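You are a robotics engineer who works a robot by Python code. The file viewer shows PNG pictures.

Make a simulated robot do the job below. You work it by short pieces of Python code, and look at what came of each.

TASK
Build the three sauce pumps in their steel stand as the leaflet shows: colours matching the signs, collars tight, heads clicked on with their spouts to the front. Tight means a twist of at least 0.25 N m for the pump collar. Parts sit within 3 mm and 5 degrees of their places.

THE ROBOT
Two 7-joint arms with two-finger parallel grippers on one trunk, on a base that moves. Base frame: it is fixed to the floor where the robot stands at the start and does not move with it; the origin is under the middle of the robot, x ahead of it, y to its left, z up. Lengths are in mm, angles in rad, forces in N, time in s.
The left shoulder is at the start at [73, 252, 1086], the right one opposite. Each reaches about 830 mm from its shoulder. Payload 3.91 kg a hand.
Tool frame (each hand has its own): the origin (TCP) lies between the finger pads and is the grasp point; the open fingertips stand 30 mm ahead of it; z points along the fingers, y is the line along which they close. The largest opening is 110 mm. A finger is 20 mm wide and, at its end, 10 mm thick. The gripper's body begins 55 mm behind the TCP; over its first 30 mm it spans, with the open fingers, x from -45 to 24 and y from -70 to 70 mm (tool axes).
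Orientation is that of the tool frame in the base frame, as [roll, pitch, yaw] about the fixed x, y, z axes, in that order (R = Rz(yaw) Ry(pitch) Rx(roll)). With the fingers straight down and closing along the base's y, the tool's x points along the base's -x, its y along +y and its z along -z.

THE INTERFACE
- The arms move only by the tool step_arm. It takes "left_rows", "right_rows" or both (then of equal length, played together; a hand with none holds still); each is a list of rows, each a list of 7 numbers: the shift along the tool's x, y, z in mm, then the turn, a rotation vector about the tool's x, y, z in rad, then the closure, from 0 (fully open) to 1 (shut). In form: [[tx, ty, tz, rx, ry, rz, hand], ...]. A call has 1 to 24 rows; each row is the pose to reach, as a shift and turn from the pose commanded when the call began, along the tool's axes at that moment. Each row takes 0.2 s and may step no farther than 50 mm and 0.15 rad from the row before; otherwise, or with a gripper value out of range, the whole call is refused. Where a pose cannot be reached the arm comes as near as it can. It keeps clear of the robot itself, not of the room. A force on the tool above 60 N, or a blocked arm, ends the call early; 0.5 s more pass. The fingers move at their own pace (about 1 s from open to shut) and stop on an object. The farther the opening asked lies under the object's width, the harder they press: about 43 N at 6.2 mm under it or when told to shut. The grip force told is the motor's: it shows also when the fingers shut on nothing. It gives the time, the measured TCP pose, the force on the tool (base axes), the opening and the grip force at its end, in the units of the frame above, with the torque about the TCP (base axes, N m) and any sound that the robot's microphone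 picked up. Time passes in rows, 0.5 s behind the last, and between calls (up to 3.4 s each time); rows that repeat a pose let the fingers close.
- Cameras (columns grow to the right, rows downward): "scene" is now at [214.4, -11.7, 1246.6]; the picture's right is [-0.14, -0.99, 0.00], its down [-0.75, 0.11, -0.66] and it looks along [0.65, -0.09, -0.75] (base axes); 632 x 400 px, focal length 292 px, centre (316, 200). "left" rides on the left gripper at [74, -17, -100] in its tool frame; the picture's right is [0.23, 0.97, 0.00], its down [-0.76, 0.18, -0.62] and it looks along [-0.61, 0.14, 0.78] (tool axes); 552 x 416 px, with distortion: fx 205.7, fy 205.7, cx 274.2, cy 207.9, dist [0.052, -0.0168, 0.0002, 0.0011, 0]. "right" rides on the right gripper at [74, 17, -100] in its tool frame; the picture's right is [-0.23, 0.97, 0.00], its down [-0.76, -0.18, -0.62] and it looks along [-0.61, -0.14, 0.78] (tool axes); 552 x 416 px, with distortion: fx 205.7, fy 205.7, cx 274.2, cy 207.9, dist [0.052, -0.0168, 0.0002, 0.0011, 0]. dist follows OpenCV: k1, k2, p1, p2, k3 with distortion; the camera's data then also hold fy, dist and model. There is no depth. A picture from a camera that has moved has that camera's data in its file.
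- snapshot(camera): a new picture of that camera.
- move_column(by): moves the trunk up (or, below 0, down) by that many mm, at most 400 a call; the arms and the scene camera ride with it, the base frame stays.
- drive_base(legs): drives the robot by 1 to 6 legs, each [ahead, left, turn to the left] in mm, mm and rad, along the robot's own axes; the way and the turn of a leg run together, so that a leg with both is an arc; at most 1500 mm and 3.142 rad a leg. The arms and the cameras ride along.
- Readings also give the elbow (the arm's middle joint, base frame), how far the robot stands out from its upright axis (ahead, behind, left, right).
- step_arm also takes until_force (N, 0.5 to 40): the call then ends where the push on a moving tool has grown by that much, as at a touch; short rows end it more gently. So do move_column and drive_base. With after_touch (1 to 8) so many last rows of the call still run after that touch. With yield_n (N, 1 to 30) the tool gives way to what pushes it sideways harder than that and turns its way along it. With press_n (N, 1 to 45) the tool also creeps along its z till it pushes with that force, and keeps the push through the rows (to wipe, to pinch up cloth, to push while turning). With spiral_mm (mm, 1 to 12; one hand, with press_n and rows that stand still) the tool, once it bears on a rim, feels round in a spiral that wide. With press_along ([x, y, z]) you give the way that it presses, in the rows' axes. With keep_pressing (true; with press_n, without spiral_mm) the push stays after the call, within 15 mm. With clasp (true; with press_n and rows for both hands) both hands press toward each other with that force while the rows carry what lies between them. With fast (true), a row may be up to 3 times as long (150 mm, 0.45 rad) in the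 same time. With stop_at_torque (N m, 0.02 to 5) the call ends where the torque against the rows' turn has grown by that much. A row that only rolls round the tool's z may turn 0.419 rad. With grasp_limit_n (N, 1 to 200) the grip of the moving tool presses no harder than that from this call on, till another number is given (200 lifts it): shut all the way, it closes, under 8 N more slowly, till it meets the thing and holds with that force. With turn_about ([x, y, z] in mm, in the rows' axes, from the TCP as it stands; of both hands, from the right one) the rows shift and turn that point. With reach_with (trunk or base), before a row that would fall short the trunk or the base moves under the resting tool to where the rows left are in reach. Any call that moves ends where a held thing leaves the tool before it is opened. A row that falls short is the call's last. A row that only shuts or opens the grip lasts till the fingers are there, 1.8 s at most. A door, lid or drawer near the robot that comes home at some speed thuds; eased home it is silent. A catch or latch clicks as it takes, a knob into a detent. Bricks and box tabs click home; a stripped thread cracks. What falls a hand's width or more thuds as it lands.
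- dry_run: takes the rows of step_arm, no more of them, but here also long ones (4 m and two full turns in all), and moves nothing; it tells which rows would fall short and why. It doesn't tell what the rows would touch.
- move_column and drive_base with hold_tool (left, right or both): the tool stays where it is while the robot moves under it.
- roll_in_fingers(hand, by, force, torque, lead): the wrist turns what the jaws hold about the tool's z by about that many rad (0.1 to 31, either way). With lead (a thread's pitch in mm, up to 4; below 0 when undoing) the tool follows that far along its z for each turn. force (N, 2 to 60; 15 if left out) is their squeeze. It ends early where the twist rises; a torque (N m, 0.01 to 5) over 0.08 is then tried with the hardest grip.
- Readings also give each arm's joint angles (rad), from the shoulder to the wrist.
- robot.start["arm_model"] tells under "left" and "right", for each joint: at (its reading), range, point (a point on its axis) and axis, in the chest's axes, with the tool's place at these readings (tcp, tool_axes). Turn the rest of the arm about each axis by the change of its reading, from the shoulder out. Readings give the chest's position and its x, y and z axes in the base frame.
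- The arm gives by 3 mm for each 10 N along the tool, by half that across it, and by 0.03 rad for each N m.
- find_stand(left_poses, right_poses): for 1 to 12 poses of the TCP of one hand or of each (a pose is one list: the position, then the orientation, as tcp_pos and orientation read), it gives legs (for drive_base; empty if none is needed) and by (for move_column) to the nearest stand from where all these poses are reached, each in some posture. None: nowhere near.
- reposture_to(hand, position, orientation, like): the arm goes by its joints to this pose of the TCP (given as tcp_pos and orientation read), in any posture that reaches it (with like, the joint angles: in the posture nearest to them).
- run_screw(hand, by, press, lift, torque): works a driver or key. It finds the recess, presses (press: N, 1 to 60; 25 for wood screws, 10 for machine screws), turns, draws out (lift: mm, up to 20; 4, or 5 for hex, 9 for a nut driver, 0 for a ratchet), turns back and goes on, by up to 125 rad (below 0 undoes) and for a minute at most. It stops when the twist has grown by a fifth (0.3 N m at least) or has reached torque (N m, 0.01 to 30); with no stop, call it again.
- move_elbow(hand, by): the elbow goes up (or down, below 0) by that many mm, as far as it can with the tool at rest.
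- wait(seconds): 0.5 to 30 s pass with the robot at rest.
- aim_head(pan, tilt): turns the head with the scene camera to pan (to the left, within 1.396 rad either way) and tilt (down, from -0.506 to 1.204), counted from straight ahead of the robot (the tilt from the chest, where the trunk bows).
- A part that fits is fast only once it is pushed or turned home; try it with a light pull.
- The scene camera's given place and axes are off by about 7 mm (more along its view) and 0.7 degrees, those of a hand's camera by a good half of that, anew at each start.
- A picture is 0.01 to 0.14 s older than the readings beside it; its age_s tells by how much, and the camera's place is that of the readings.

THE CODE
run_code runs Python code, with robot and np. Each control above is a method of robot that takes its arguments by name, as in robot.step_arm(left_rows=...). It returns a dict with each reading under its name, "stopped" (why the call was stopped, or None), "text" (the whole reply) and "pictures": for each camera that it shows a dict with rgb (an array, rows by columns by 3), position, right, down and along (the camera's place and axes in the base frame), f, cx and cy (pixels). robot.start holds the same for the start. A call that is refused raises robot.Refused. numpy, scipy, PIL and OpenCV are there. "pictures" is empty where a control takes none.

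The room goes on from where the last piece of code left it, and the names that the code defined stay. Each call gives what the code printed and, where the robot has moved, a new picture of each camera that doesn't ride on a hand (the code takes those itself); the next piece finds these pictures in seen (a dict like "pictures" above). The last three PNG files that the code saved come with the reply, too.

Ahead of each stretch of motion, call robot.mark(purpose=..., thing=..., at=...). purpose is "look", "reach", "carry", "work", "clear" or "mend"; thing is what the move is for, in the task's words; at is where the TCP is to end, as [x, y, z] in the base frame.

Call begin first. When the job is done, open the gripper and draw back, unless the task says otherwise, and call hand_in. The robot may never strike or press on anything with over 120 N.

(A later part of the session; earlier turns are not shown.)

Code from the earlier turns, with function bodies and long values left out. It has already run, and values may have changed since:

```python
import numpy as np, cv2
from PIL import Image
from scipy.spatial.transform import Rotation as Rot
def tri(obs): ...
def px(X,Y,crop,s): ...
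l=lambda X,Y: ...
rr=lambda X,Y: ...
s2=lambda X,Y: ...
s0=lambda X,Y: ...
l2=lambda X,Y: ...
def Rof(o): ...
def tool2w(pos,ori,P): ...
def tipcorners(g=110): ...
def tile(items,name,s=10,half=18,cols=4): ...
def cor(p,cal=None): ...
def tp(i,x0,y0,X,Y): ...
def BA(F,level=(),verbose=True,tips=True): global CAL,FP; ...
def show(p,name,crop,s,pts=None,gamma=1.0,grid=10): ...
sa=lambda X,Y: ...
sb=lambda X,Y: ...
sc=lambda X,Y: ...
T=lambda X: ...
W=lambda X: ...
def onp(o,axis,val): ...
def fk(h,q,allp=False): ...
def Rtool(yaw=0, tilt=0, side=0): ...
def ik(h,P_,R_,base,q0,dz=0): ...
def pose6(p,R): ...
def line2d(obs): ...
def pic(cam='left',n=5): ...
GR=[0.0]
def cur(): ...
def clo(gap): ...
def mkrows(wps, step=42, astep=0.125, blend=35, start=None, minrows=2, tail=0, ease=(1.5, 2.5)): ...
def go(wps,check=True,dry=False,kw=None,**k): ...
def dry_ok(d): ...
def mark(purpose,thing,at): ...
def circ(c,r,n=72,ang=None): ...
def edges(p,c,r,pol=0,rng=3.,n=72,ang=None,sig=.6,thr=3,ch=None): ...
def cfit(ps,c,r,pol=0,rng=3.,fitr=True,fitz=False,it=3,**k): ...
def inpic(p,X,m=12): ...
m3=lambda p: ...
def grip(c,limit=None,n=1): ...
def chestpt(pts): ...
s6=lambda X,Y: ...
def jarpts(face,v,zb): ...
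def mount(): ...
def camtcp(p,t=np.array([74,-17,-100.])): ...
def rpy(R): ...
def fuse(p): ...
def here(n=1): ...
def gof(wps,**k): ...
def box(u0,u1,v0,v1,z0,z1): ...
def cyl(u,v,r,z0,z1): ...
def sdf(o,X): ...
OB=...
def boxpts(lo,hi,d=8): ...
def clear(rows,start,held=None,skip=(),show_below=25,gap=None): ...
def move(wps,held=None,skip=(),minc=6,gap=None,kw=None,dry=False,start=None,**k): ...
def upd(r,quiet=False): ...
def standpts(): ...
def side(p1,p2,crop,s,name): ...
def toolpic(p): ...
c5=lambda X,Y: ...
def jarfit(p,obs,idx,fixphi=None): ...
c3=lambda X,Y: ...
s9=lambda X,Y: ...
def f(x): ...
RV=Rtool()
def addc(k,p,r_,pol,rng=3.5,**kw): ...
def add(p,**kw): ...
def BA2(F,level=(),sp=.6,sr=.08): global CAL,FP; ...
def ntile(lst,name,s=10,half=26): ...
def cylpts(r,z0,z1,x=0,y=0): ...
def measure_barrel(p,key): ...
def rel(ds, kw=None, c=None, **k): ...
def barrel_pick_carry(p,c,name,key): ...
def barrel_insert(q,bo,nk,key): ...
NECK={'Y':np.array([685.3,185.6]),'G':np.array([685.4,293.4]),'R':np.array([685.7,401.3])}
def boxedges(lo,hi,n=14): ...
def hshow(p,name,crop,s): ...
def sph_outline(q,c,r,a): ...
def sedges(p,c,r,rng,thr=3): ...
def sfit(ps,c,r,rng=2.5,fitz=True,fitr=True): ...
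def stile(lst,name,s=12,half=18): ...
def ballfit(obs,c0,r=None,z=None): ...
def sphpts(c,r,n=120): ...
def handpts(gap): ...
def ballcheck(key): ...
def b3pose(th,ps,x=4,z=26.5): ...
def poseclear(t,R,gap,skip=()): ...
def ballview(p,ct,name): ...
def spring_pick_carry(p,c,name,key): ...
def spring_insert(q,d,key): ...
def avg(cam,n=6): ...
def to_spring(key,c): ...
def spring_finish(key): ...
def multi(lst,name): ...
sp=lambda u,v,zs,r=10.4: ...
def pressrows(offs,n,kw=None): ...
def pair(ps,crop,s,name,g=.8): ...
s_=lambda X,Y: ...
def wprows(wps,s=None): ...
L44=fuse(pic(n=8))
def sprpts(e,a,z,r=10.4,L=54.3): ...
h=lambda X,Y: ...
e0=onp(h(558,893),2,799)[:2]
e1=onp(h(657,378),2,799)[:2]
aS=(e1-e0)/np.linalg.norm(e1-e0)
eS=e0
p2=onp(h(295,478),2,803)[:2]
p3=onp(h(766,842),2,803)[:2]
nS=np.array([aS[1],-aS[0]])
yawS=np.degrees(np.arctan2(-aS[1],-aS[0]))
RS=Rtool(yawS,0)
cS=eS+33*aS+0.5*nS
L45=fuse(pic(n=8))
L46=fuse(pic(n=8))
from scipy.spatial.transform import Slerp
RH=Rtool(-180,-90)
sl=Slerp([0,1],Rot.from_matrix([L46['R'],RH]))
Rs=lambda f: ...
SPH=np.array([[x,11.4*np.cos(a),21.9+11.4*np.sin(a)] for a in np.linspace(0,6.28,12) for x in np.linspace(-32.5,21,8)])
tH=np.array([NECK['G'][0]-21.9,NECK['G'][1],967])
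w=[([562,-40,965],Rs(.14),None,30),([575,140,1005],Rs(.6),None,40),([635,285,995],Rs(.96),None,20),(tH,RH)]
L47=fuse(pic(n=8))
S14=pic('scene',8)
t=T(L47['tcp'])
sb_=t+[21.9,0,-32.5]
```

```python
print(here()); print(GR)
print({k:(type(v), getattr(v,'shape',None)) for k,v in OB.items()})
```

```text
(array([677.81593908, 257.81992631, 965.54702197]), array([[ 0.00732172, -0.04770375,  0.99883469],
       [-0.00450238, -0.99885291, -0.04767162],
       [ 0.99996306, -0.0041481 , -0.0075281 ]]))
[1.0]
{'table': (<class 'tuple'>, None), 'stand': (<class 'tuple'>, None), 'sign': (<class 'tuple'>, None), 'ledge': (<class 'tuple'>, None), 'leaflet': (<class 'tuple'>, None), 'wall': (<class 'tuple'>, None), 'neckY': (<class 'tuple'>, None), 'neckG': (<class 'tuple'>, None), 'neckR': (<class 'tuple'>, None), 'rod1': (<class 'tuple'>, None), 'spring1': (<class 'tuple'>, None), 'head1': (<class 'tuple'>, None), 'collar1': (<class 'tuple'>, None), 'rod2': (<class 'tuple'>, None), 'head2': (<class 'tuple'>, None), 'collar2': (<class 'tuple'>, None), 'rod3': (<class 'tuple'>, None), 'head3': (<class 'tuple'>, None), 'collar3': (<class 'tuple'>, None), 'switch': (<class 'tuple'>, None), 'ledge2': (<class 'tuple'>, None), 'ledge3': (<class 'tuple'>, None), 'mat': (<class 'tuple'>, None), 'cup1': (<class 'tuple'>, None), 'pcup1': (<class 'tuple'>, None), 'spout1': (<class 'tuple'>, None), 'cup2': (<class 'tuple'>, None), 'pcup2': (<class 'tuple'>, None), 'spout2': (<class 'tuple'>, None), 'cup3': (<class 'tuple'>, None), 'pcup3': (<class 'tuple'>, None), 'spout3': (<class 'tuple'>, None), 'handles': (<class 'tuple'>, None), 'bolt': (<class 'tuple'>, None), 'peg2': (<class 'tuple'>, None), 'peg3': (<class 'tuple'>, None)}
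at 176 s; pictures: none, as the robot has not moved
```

```python
print(OB)
p=fuse(pic()); print(T(p['tcp']))
show(p,'a.png',(0,0,552,416),2,gamma=.8)
show(p,'b.png',(210,130,330,250),8,gamma=.8,pts=np.r_[circ([685.3,293.5,928.5],12.3,36),circ([685.3,293.5,928.5],20.5,36)])
```

```text
{'table': ('b', array([ 436., -385.,  700.]), array([762., 490., 782.])), 'stand': ('b', array([624., 128., 780.]), array([748., 458., 911.])), 'sign': ('b', array([623., 128., 900.]), array([628., 458., 928.])), 'ledge': ('b', array([ 655., -377., 1083.]), array([ 800.,   64., 1105.])), 'leaflet': ('b', array([ 662., -377., 1105.]), array([ 800.,   60., 1450.])), 'wall': ('b', array([ 768., -900.,    0.]), array([ 900.,  900., 2000.])), 'neckY': ('c', array([685.3, 185.6]), 23, 900, 929), 'neckG': ('c', array([686.3, 294. ]), 23, 900, 929), 'neckR': ('c', array([686.3, 402. ]), 23, 900, 929), 'rod1': ('c', array([475.,  -7.]), 6, 787, 887), 'spring1': ('c', array([475., -72.]), 11.5, 787, 847), 'head1': ('c', array([ 475., -340.]), 20, 785, 807), 'collar1': ('c', array([ 474.98233601, -197.05721397]), 28.5, 785, 808.5), 'rod2': ('c', array([532.,  -7.]), 6, 787, 887), 'head2': ('c', array([ 532., -340.]), 20, 785, 807), 'collar2': ('c', array([ 530.86926148, -126.24888731]), 28.5, 785, 808.5), 'rod3': ('c', array([589.,  -7.]), 6, 787, 887), 'head3': ('c', array([ 589., -340.]), 20, 785, 807), 'collar3': ('c', array([ 588.96188542, -197.071103  ]), 28.5, 785, 808.5), 'switch': ('b', array([ 748.,  200., 1143.]), array([ 800.,  302., 1238.])), 'ledge2': ('b', array([ 690., -377., 1055.]), array([ 800.,   64., 1105.])), 'ledge3': ('b', array([ 730., -377., 1030.]), array([ 800.,   64., 1105.])), 'mat': ('b', array([ 440., -366.,  770.]), array([757.,  92., 788.])), 'cup1': ('c', array([475.,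  58.]), 22, 785, 808), 'pcup1': ('c', array([475.,  -7.]), 17, 785, 812), 'spout1': ('b', array([ 470., -325.,  785.]), array([ 480., -248.,  803.])), 'cup2': ('c', array([532.,  58.]), 22, 785, 808), 'pcup2': ('c', array([532.,  -7.]), 17, 785, 812), 'spout2': ('b', array([ 527., -325.,  785.]), array([ 537., -248.,  803.])), 'cup3': ('c', array([589.,  58.]), 22, 785, 808), 'pcup3': ('c', array([589.,  -7.]), 17, 785, 812), 'spout3': ('b', array([ 584., -325.,  785.]), array([ 594., -248.,  803.])), 'handles': ('b', array([612., 170., 815.]), array([630., 415., 875.])), 'bolt': ('c', array([686., 116.]), 10, 780, 790), 'peg2': ('c', array([531.7, -72. ]), 6.7, 785, 803), 'peg3': ('c', array([588.5, -72. ]), 6.7, 785, 803)}
[663.13787192 293.51954705 965.54702197]
at 176 s; pictures: a.png, b.png
```

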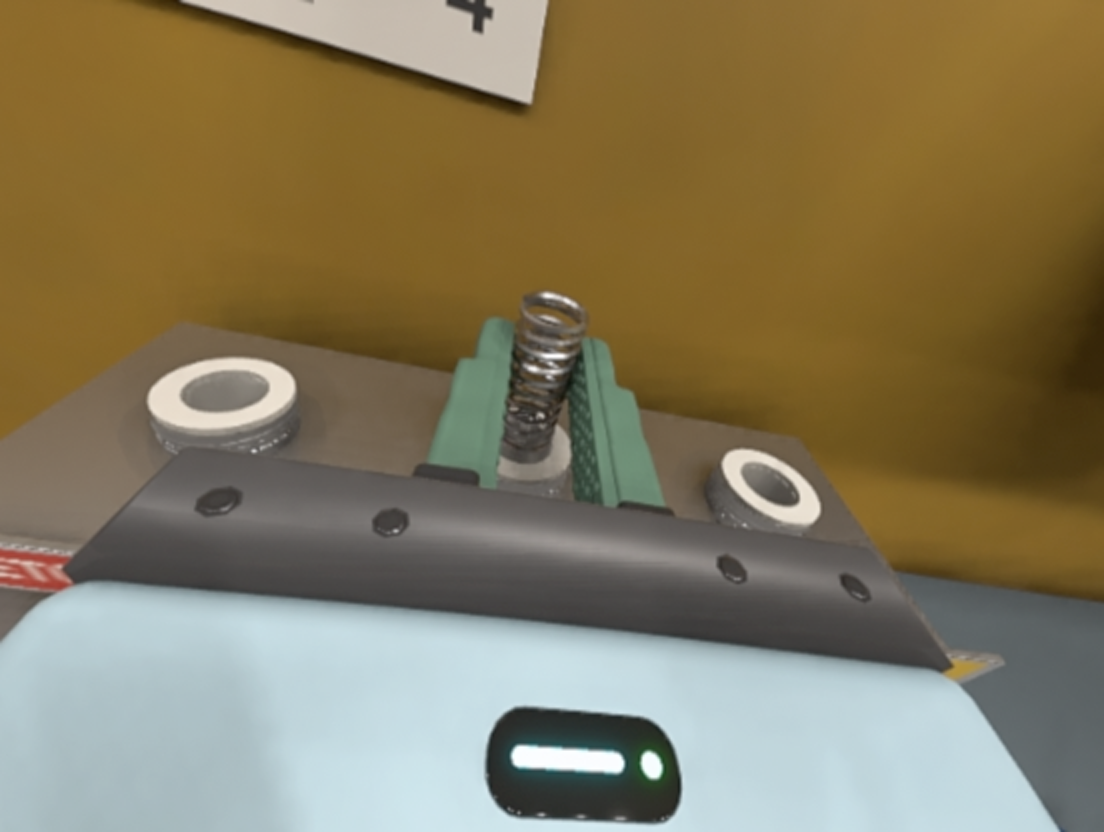

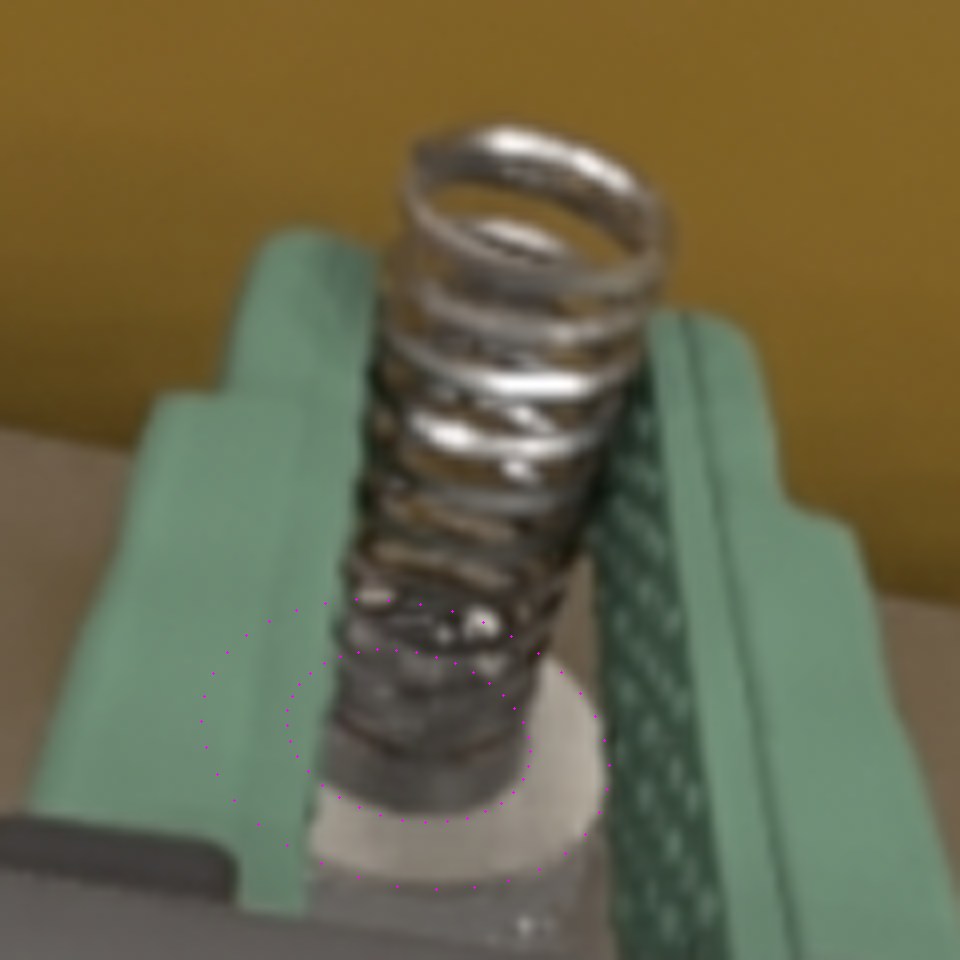

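```python
mark('carry','spring',[663.3,293.7,944])
r=rel([(0.2,0.3,-2),(0.2,0.3,-21.5)],kw=dict(until_force=2.5),step=4,ease=(1,1))
p=fuse(pic()); print(T(p['tcp']))
show(p,'b.png',(210,130,330,250),8,gamma=.8,pts=np.r_[circ([685.3,293.5,928.5],12.3,36),circ([685.3,293.5,928.5],20.5,36)])
```

```text
t 177.3 T [662.3 293.2 944.7] rpy [-25.8  89.6 154.5] F [-0.3 -0.1 -0.5] M [-0.03, -0.01, -0.01] gap 21.4 grip 24.0 q [ 1.97  1.55 -2.3   1.86 -1.   -0.88 -0.6 ] elbow [ 264.  398. 1149.]
[663.07692826 293.59381692 944.50750196]
at 177 s; pictures: scene, b.png
```

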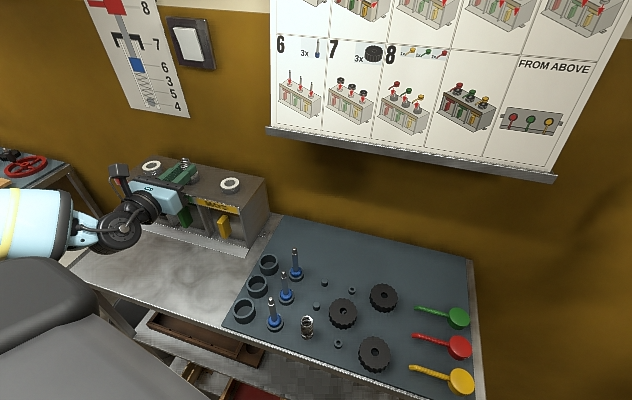

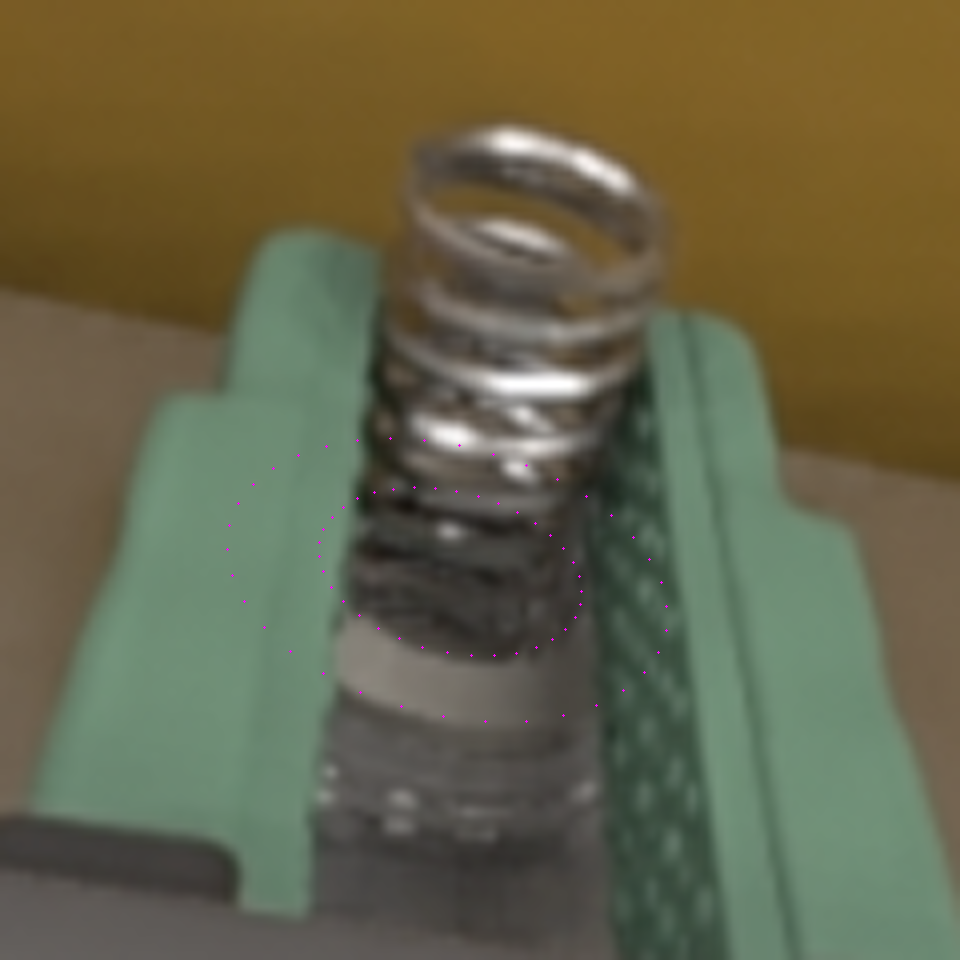

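```python
mark('clear','spring',[663,293.6,944.5])
grip(clo(36))
p=fuse(pic()); print(T(p['tcp']))
show(p,'b.png',(210,130,330,250),8,gamma=.7)
```

```text
t 177.9 T [662.3 293.3 944.7] rpy [-26.6  89.5 153.7] F [-0.6 -0.7 -0.1] M [-0.01, -0.01, -0.03] gap 36.5 grip 0.0 q [ 1.97  1.55 -2.3   1.86 -1.   -0.88 -0.6 ] elbow [ 264.  398. 1149.]
[663.07029252 293.70410412 944.50346834]
at 178 s; pictures: scene, b.png
```

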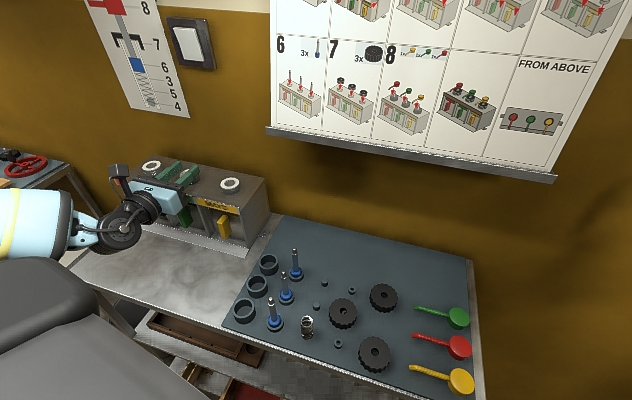

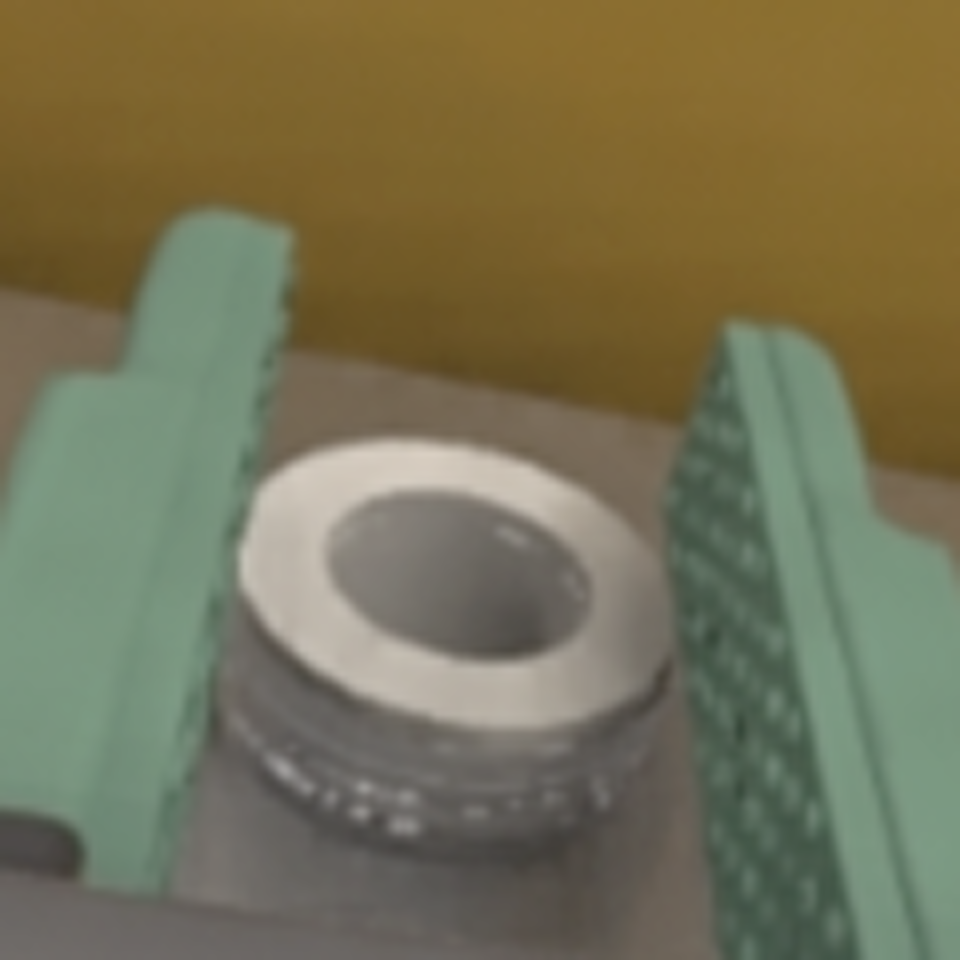

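```python
print(rpy(L46['R']), T(L46['tcp']))
def ang(A,B): return np.degrees(Rot.from_matrix(A.T@B).magnitude())
print(ang(RH,L46['R']), [ (y,round(ang(RH,Rtool(y)),1)) for y in (0,-30,-45,-60,-90)])
for f in (0,.25,.5,.75,1):
    R=Rs(f); print(f,'z',T(R[:,2]).round(2),'x',T(R[:,0]).round(2))
import inspect
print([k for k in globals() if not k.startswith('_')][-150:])
```

```text
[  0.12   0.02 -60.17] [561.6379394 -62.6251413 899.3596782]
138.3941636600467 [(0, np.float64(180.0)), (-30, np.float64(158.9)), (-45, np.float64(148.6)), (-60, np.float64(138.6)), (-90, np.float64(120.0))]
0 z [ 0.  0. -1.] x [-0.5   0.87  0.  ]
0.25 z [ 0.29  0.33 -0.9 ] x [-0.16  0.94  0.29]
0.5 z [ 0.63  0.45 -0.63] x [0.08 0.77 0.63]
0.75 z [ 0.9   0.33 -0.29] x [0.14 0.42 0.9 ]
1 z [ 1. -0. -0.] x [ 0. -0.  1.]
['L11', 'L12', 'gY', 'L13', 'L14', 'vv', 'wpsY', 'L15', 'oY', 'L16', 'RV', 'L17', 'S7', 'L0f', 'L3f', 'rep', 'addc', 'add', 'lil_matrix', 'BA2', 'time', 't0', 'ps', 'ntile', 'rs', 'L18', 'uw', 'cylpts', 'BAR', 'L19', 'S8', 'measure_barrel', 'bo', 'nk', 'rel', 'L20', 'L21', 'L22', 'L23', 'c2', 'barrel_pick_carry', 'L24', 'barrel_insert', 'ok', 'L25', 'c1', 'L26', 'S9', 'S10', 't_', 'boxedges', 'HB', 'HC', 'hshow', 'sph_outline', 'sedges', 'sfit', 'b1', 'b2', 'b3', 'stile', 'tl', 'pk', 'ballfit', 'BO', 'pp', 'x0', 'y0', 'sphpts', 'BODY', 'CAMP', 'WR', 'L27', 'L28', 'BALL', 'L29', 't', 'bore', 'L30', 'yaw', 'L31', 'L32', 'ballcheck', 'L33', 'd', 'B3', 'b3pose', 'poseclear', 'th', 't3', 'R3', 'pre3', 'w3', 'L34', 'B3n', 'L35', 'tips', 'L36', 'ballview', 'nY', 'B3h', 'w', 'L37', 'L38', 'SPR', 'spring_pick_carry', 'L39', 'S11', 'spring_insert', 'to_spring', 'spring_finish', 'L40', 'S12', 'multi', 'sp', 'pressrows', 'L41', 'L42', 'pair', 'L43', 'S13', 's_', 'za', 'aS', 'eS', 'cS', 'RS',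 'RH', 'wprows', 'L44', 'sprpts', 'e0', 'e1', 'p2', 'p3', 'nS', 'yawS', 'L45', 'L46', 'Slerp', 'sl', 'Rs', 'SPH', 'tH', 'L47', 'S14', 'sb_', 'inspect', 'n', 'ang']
at 178 s; pictures: none, as the robot has not moved
```

```python
R60=Rtool(-60)
w=[([657,293,965],Rs(.98),None,10),([615,270,995],Rs(.8),None,40),([545,130,1000],Rs(.42),None,50),([482,-45,955],Rs(.07),None,30),([475,-72,898],R60,None)]
rows=move(w,dry=True,astep=.14,step=46)
print(robot.dry_run(left_rows=rows[:24])['text'])
```

```text
rows 20 clearances [(8.4, 'finger', 'neckG', 1), (9.8, 'finger', 'sign', 1), (15.7, 'body', 'sign', 1), (17.3, 'body', 'stand', 1), (22.3, 'finger', 'spring1', 20)]
every row is in reach
at 178 s; pictures: scene
```

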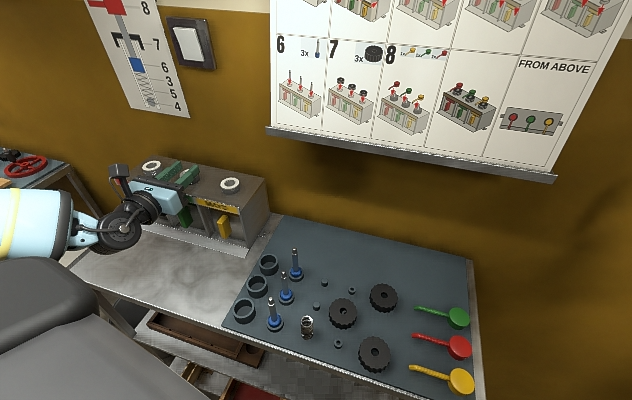

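```python
mark('reach','spring',[475,-72,853])
r=move(w,astep=.14,step=46)
L48=p=fuse(pic()); cc=cfit(p,[475,-72,843],10.5,0,rng=3,fitr=False); print(T(p['tcp']).round(1),rpy(p['R']),cc)
show(p,'a.png',(230,110,320,200),8,gamma=.8,pts=circ(cc[0],10.5,36))
show(p,'b.png',(0,0,552,416),2,gamma=.8)
```

```text
rows 20 clearances [(8.4, 'finger', 'neckG', 1), (9.8, 'finger', 'sign', 1), (15.7, 'body', 'sign', 1), (17.3, 'body', 'stand', 1), (22.3, 'finger', 'spring1', 20)]
t 182.4 T [474.  -71.  897.7] rpy [  0.1  -0.2 -60.4] F [ 0.1 -1.3  0.2] M [0.01, 0.0, 0.01] gap 36.5 grip 0.0 q [ 1.73  0.78 -1.56  2.19  1.32 -1.54  0.56] elbow [ 457.  238. 1106.]
[474.5 -72.1 897.9] [  0.13  -0.18 -60.29] (array([475.22152259, -70.92145914, 843.        ]), 10.5, np.float64(0.34649263306850886), 49)
at 182 s; pictures: scene, a.png, b.png
```

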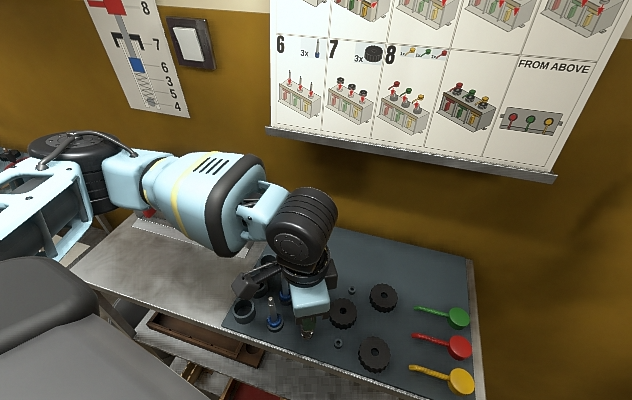

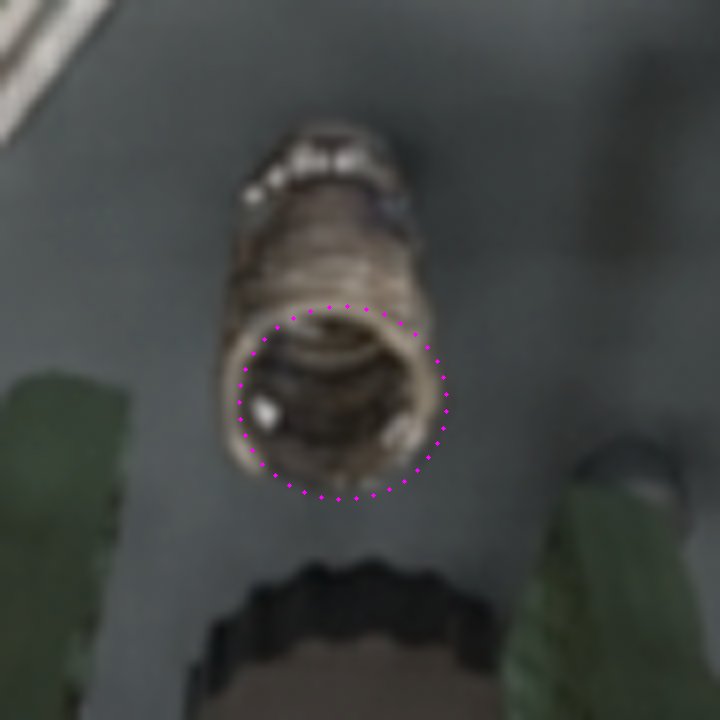

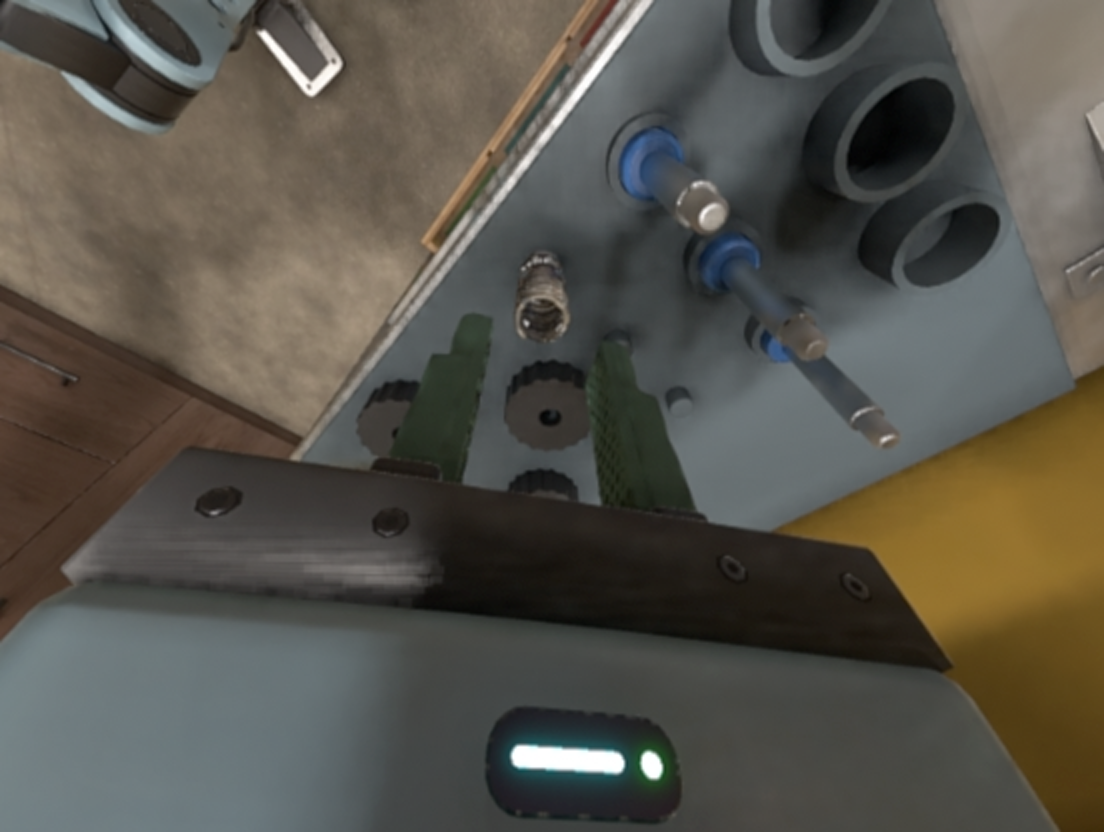

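```python
c=[474.3,-71.7]
move([([c[0],c[1],853],R60,clo(32))],start=(p['tcp'],p['R']),skip=('spring1',),step=25)
grip(1.0,limit=30); OB.pop('spring1')
L49=q=fuse(pic()); t=T(q['tcp'])
show(q,'a.png',(220,105,330,235),7,gamma=.8,pts=np.r_[circ([t[0],t[1],788],10.7,36),circ([t[0],t[1],842],10.7,36)])
SPR=cylpts(11,11,66)
n=(685,184.7)
w=[([c[0],c[1],895],R60,None,20),([c[0]+15,-50,985],Rtool(-50),None,30),([575,130,1012],Rtool(-20),None,35),([n[0]-10,n[1]-4,1016],RV,None,15),([*n,1000],RV)]
rows=move(w,held=SPR,gap=21,step=44,skip=('mat','table'),dry=True)
```

```text
rows 4 clearances []
t 183.5 T [475.7 -70.6 853.4] rpy [  0.   -0.1 -59.7] F [ 0.5  0.1 -0.7] M [-0.03, -0.04, 0.0] gap 32.1 grip 0.1 q [ 1.64  0.77 -1.61  2.14  1.22 -1.48  0.55] elbow [ 457.  232. 1080.]
t 184.3 T [475.7 -70.5 853.4] rpy [  0.   -0.1 -59.7] F [ 0.3 -0.2 -0.2] M [-0.01, 0.01, 0.01] gap 21.5 grip 28.3 q [ 1.64  0.77 -1.61  2.14  1.22 -1.48  0.55] elbow [ 457.  232. 1080.]
rows 13 clearances [(5.0, 'held', 'neckY', 13), (10.7, 'wrist', 'switch', 13), (19.4, 'held', 'sign', 10), (23.0, 'held', 'stand', 13)]
at 184 s; pictures: scene, a.png
```

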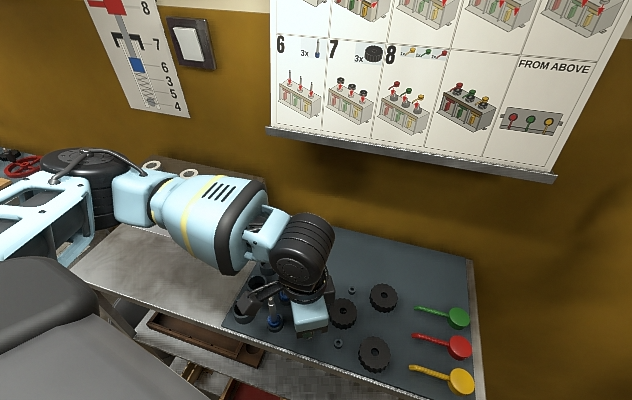

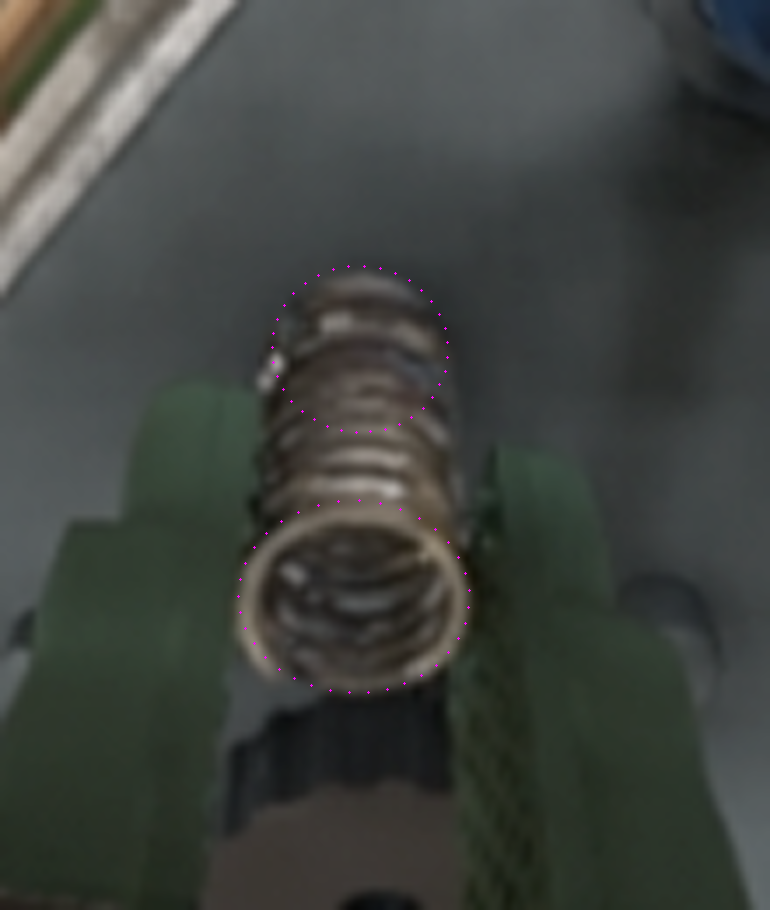

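```python
mark('carry','spring',[*n,1000])
r=move(w,held=SPR,gap=21,step=40,skip=('mat','table'),minc=3)
L50=q=fuse(pic()); t=T(q['tcp'])
bore=cfit(q,[*n,928.3],20.5,0,rng=4,fitr=False,ang=np.r_[100:261:3]); print(t.round(1),rpy(q['R']),bore)
show(q,'a.png',(230,105,320,215),9,gamma=.9,pts=np.r_[circ(bore[0],12.3,36),circ(t-[0,0,65.3],10.7,36),circ(t-[0,0,11.3],10.7,36)])
show(q,'b.png',(230,105,320,215),9,gamma=.9)
```

```text
rows 14 clearances [(5.0, 'held', 'neckY', 14), (10.7, 'wrist', 'switch', 14), (19.5, 'held', 'sign', 11), (23.0, 'held', 'stand', 14)]
t 187.5 T [ 683.7  184.5 1000.3] rpy [0.  0.2 0.1] F [-0.  -1.1  0. ] M [-0.05, -0.03, 0.03] gap 21.4 grip 27.9 q [ 1.9   1.08 -1.39  1.43  1.52 -1.68  0.54] elbow [ 410.  317. 1161.]
[684.2 184.7 999.7] [0.06 0.21 0.08] (array([685.21371842, 185.16870546, 928.3       ]), 20.5, np.float64(0.11024885983568833), 54)
at 188 s; pictures: scene, a.png, b.png
```

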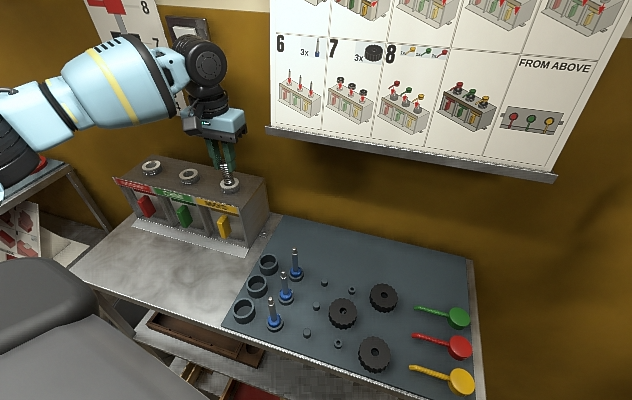

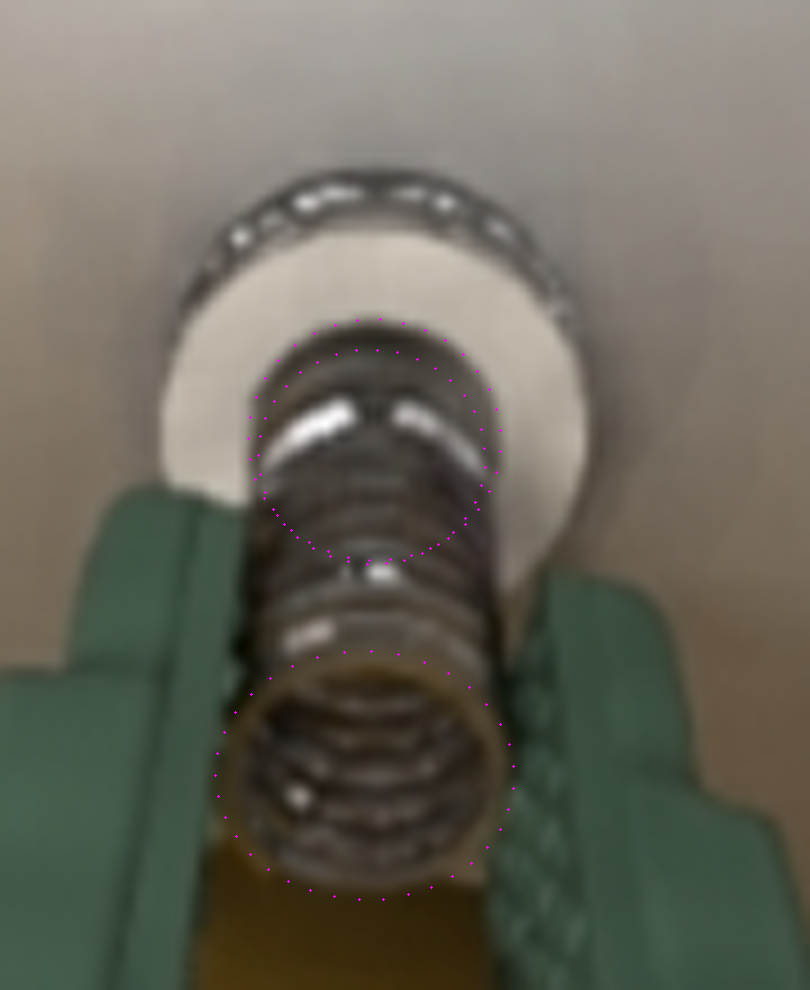

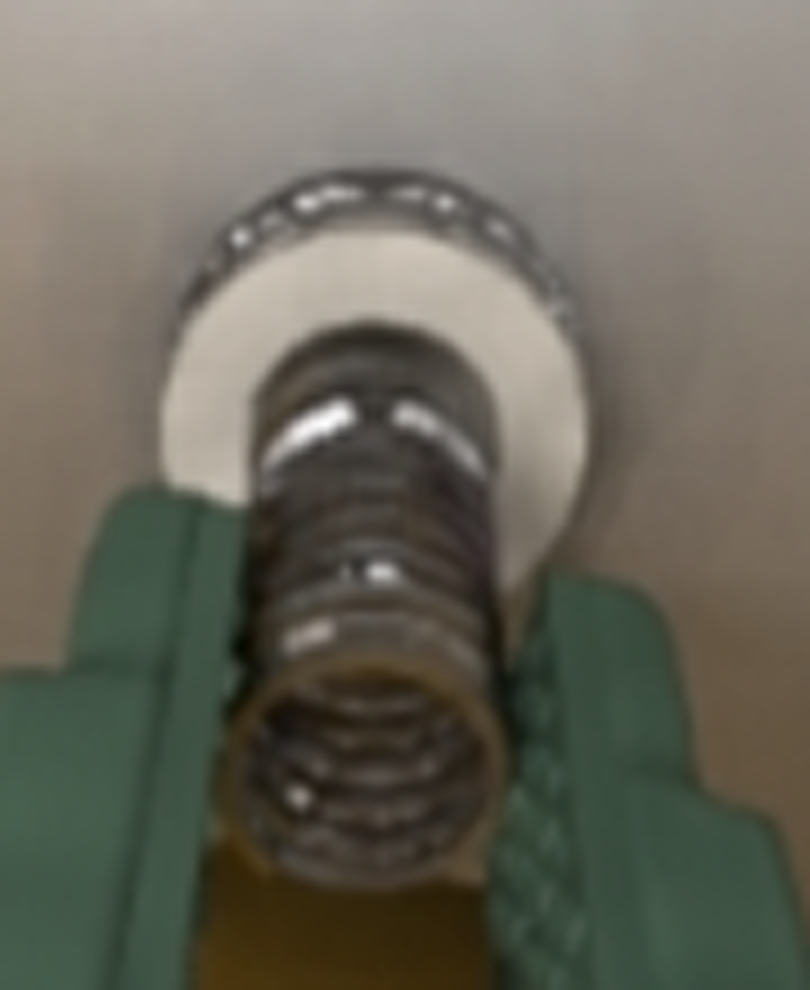

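```python
mark('carry','spring',[685.2,185.1,962.5])
r=rel([(0.9,0.45,-2),(0.9,0.45,-37)],kw=dict(until_force=2.5),step=5,ease=(1,1))
if not r['stopped']:
    mark('clear','spring',[685.2,185.1,962.5]); grip(clo(34))
p=fuse(pic()); print(T(p['tcp']))
show(p,'b.png',(215,125,335,235),7,gamma=.7)
```

```text
t 189.7 T [684.6 183.8 961. ] rpy [ 0.   0.2 -0.1] F [-0.   0.7  0. ] M [0.01, 0.01, -0.02] gap 21.4 grip 28.0 q [ 1.83  1.08 -1.4   1.42  1.5  -1.6   0.54] elbow [ 407.  313. 1149.]
t 190.3 T [684.5 183.8 961. ] rpy [ 0.   0.2 -0.1] F [ 0.1  0.4 -0.8] M [-0.02, 0.03, -0.03] gap 33.4 grip 0.0 q [ 1.83  1.08 -1.4   1.42  1.5  -1.6   0.54] elbow [ 407.  313. 1149.]
[684.33606003 184.21000103 961.16716347]
at 190 s; pictures: scene, b.png
```

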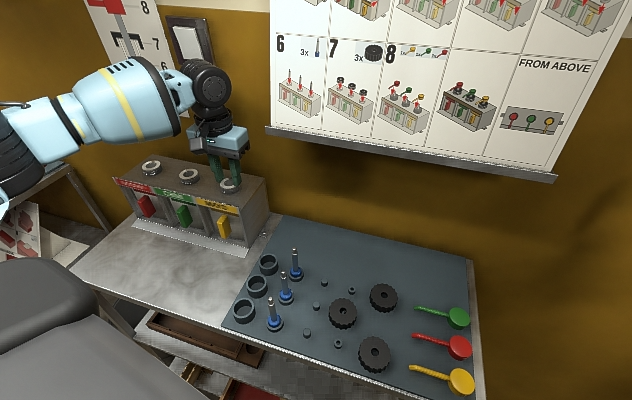

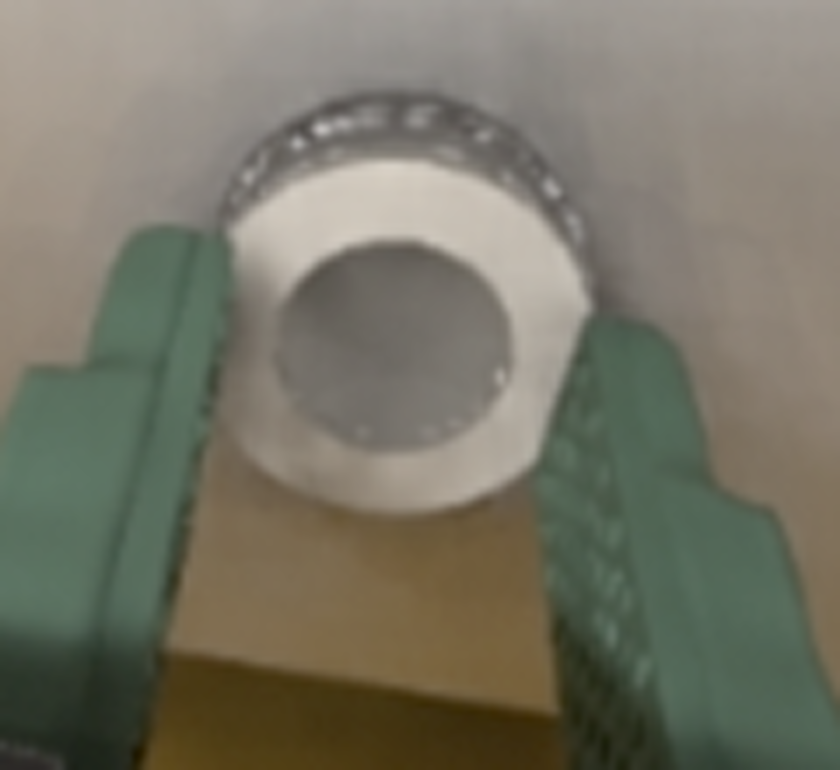

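```python
crop=(295,45,465,235)
pts=np.r_[circ([475,-7,886],4,24),circ([531.5,-7,886],4,24),circ([588.5,-7,886],4,24),circ([475,-7,875],6,24),circ([531.5,-7,875],6,24),circ([588.5,-7,875],6,24)]
show(L48,'a.png',crop,6,gamma=.8)
show(L48,'b.png',crop,6,gamma=.8,pts=pts)
s=fuse(pic('left',1))
S=avg('scene',5)
Image.fromarray(cv2.resize(S['rgb'][235:345,245:325].astype(np.uint8),None,fx=10,fy=10,interpolation=cv2.INTER_CUBIC)).save('c.png')
```

```text
at 190 s; pictures: a.png, b.png, c.png
```

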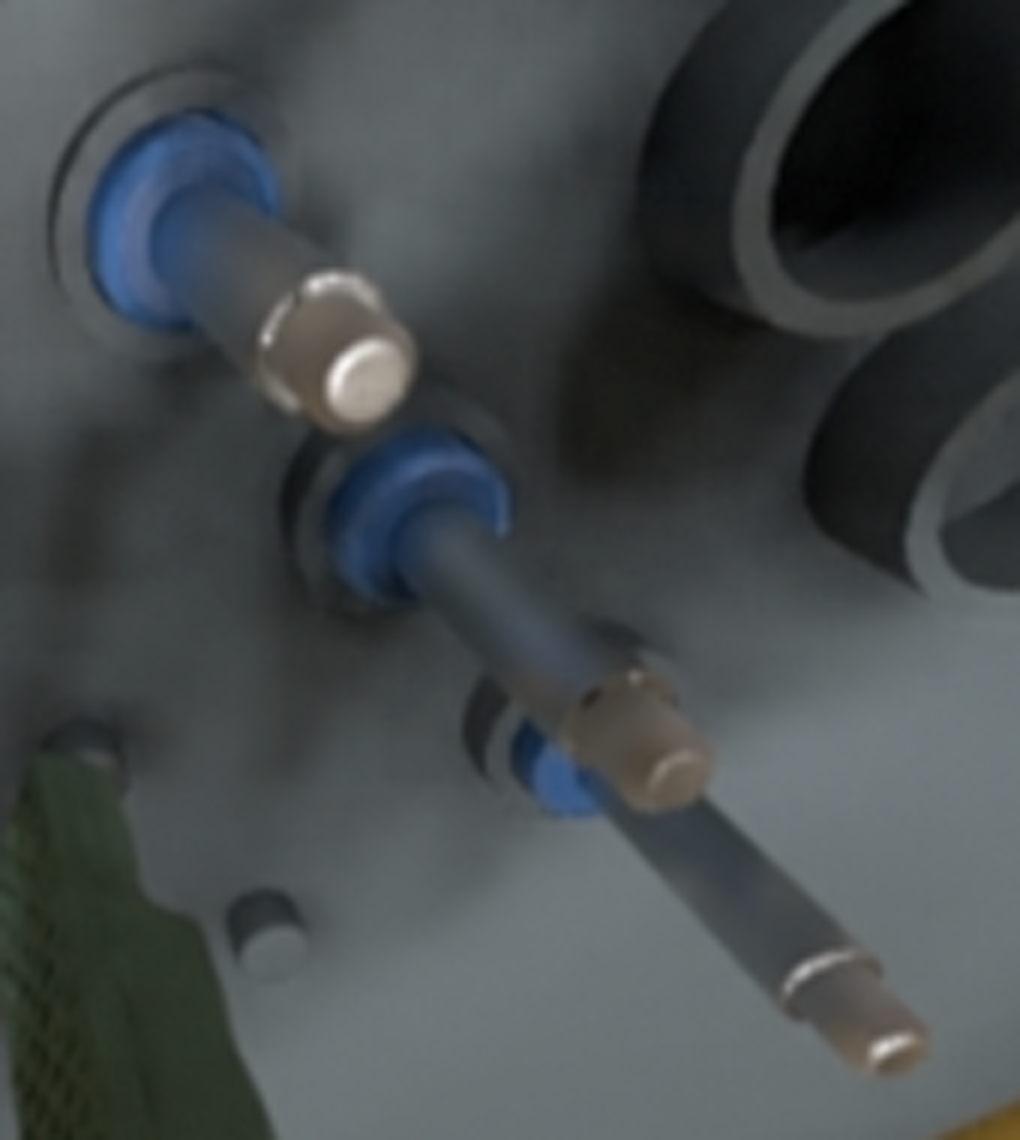

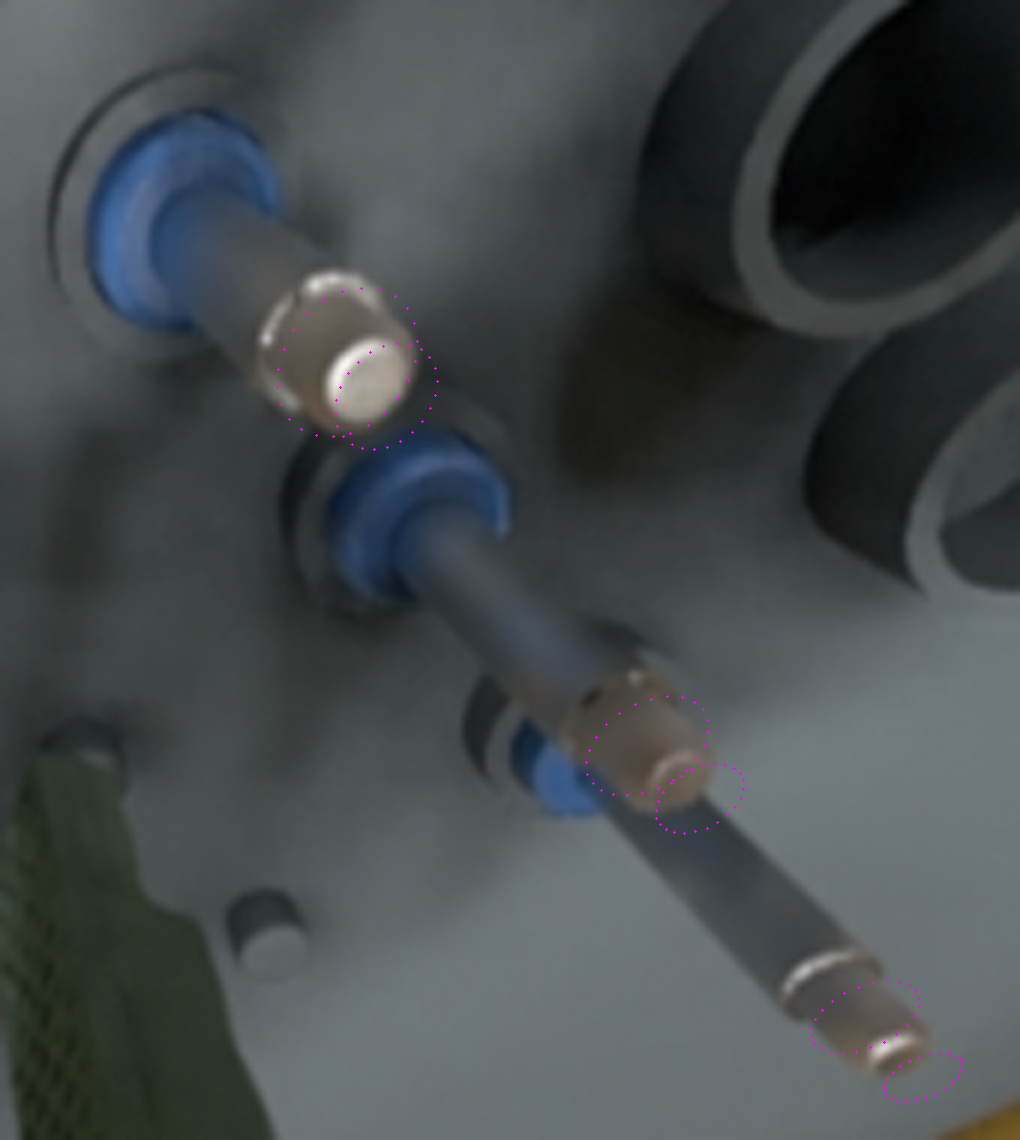

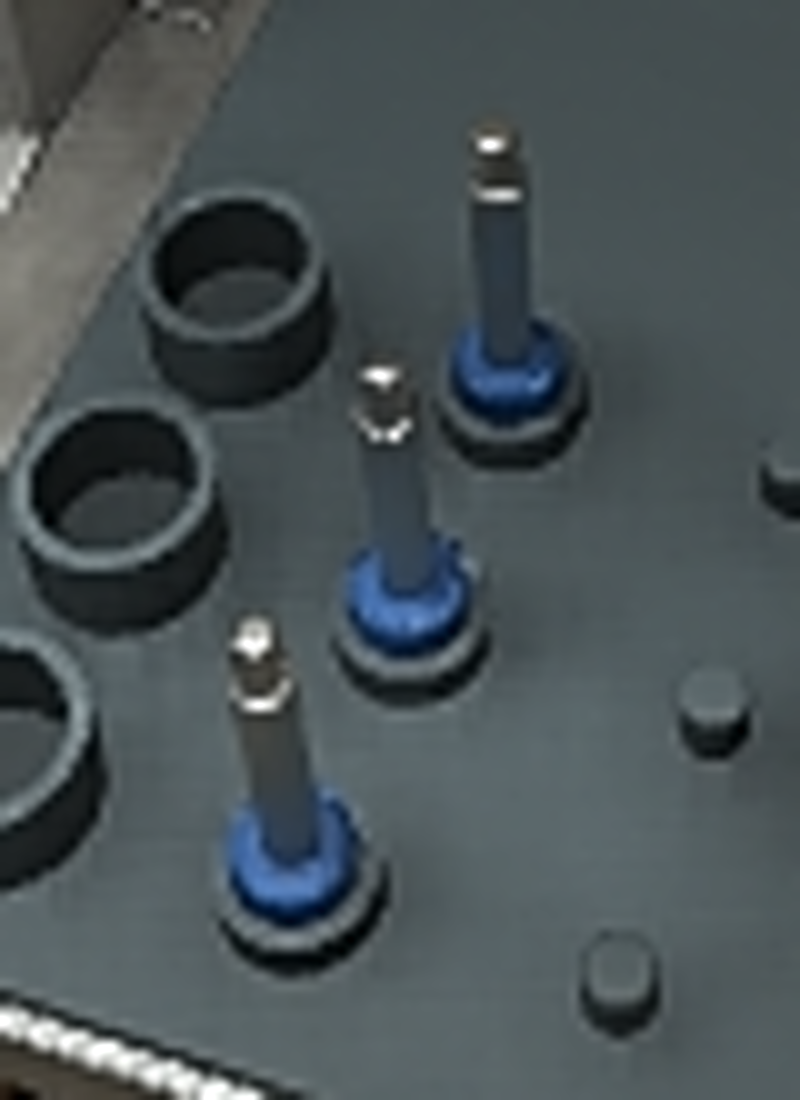

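```python
for (X,Y) in [(368,382),(678,775),(893,1053)]:
    print(onp((L48,px(X,Y,crop,6)),1,-7), onp((L48,px(X,Y,crop,6)),2,882))
for k,u in zip((1,2,3),(475,531.5,588.5)): OB['rod%d'%k]=cyl(u,-7,6.2,787,884)
mark('reach','piston',[588.5,-7,882])
move([([680,183,983],RV,None,12),([588,150,980],RV,clo(30),35),([588.5,15,962],RV,None,25),([588.5,-7,924],RV)],step=48,minc=0)
L51=p=fuse(pic()); print(T(p['tcp']).round(1),rpy(p['R']))
c=[588.5,-7]
show(p,'a.png',(235,85,315,205),9,gamma=.8,pts=np.r_[circ([*c,882],3.3,24),circ([*c,870],6,24),circ([*c,808],11.5,36)])
show(p,'b.png',(235,85,315,205),9,gamma=.8)
```

```text
[474.7  -7.  881.9] [474.6  -7.  882. ]
[528.8  -7.  884.2] [530.9  -6.8 882. ]
[597.8  -7.  874.7] [587.5  -7.5 882. ]
rows 8 clearances [(5.9, 'finger', 'neckY', 1), (11.8, 'wrist', 'switch', 1), (12.2, 'wrist', 'ledge', 8), (14.0, 'finger', 'rod3', 8), (17.6, 'wrist', 'leaflet', 8), (22.4, 'finger', 'sign', 3), (23.9, 'finger', 'stand', 1)]
t 192.4 T [589.7  -7.9 924.7] rpy [ 0.1 -0.1  0.1] F [-0.6  0.7  0.7] M [-0.02, 0.01, 0.0] gap 30.6 grip 0.1 q [ 1.77  0.88 -1.48  1.87  1.42 -1.55  1.18] elbow [ 448.  264. 1127.]
[590.1  -8.1 924.1] [ 0.09 -0.21  0.07]
at 192 s; pictures: scene, a.png, b.png
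```

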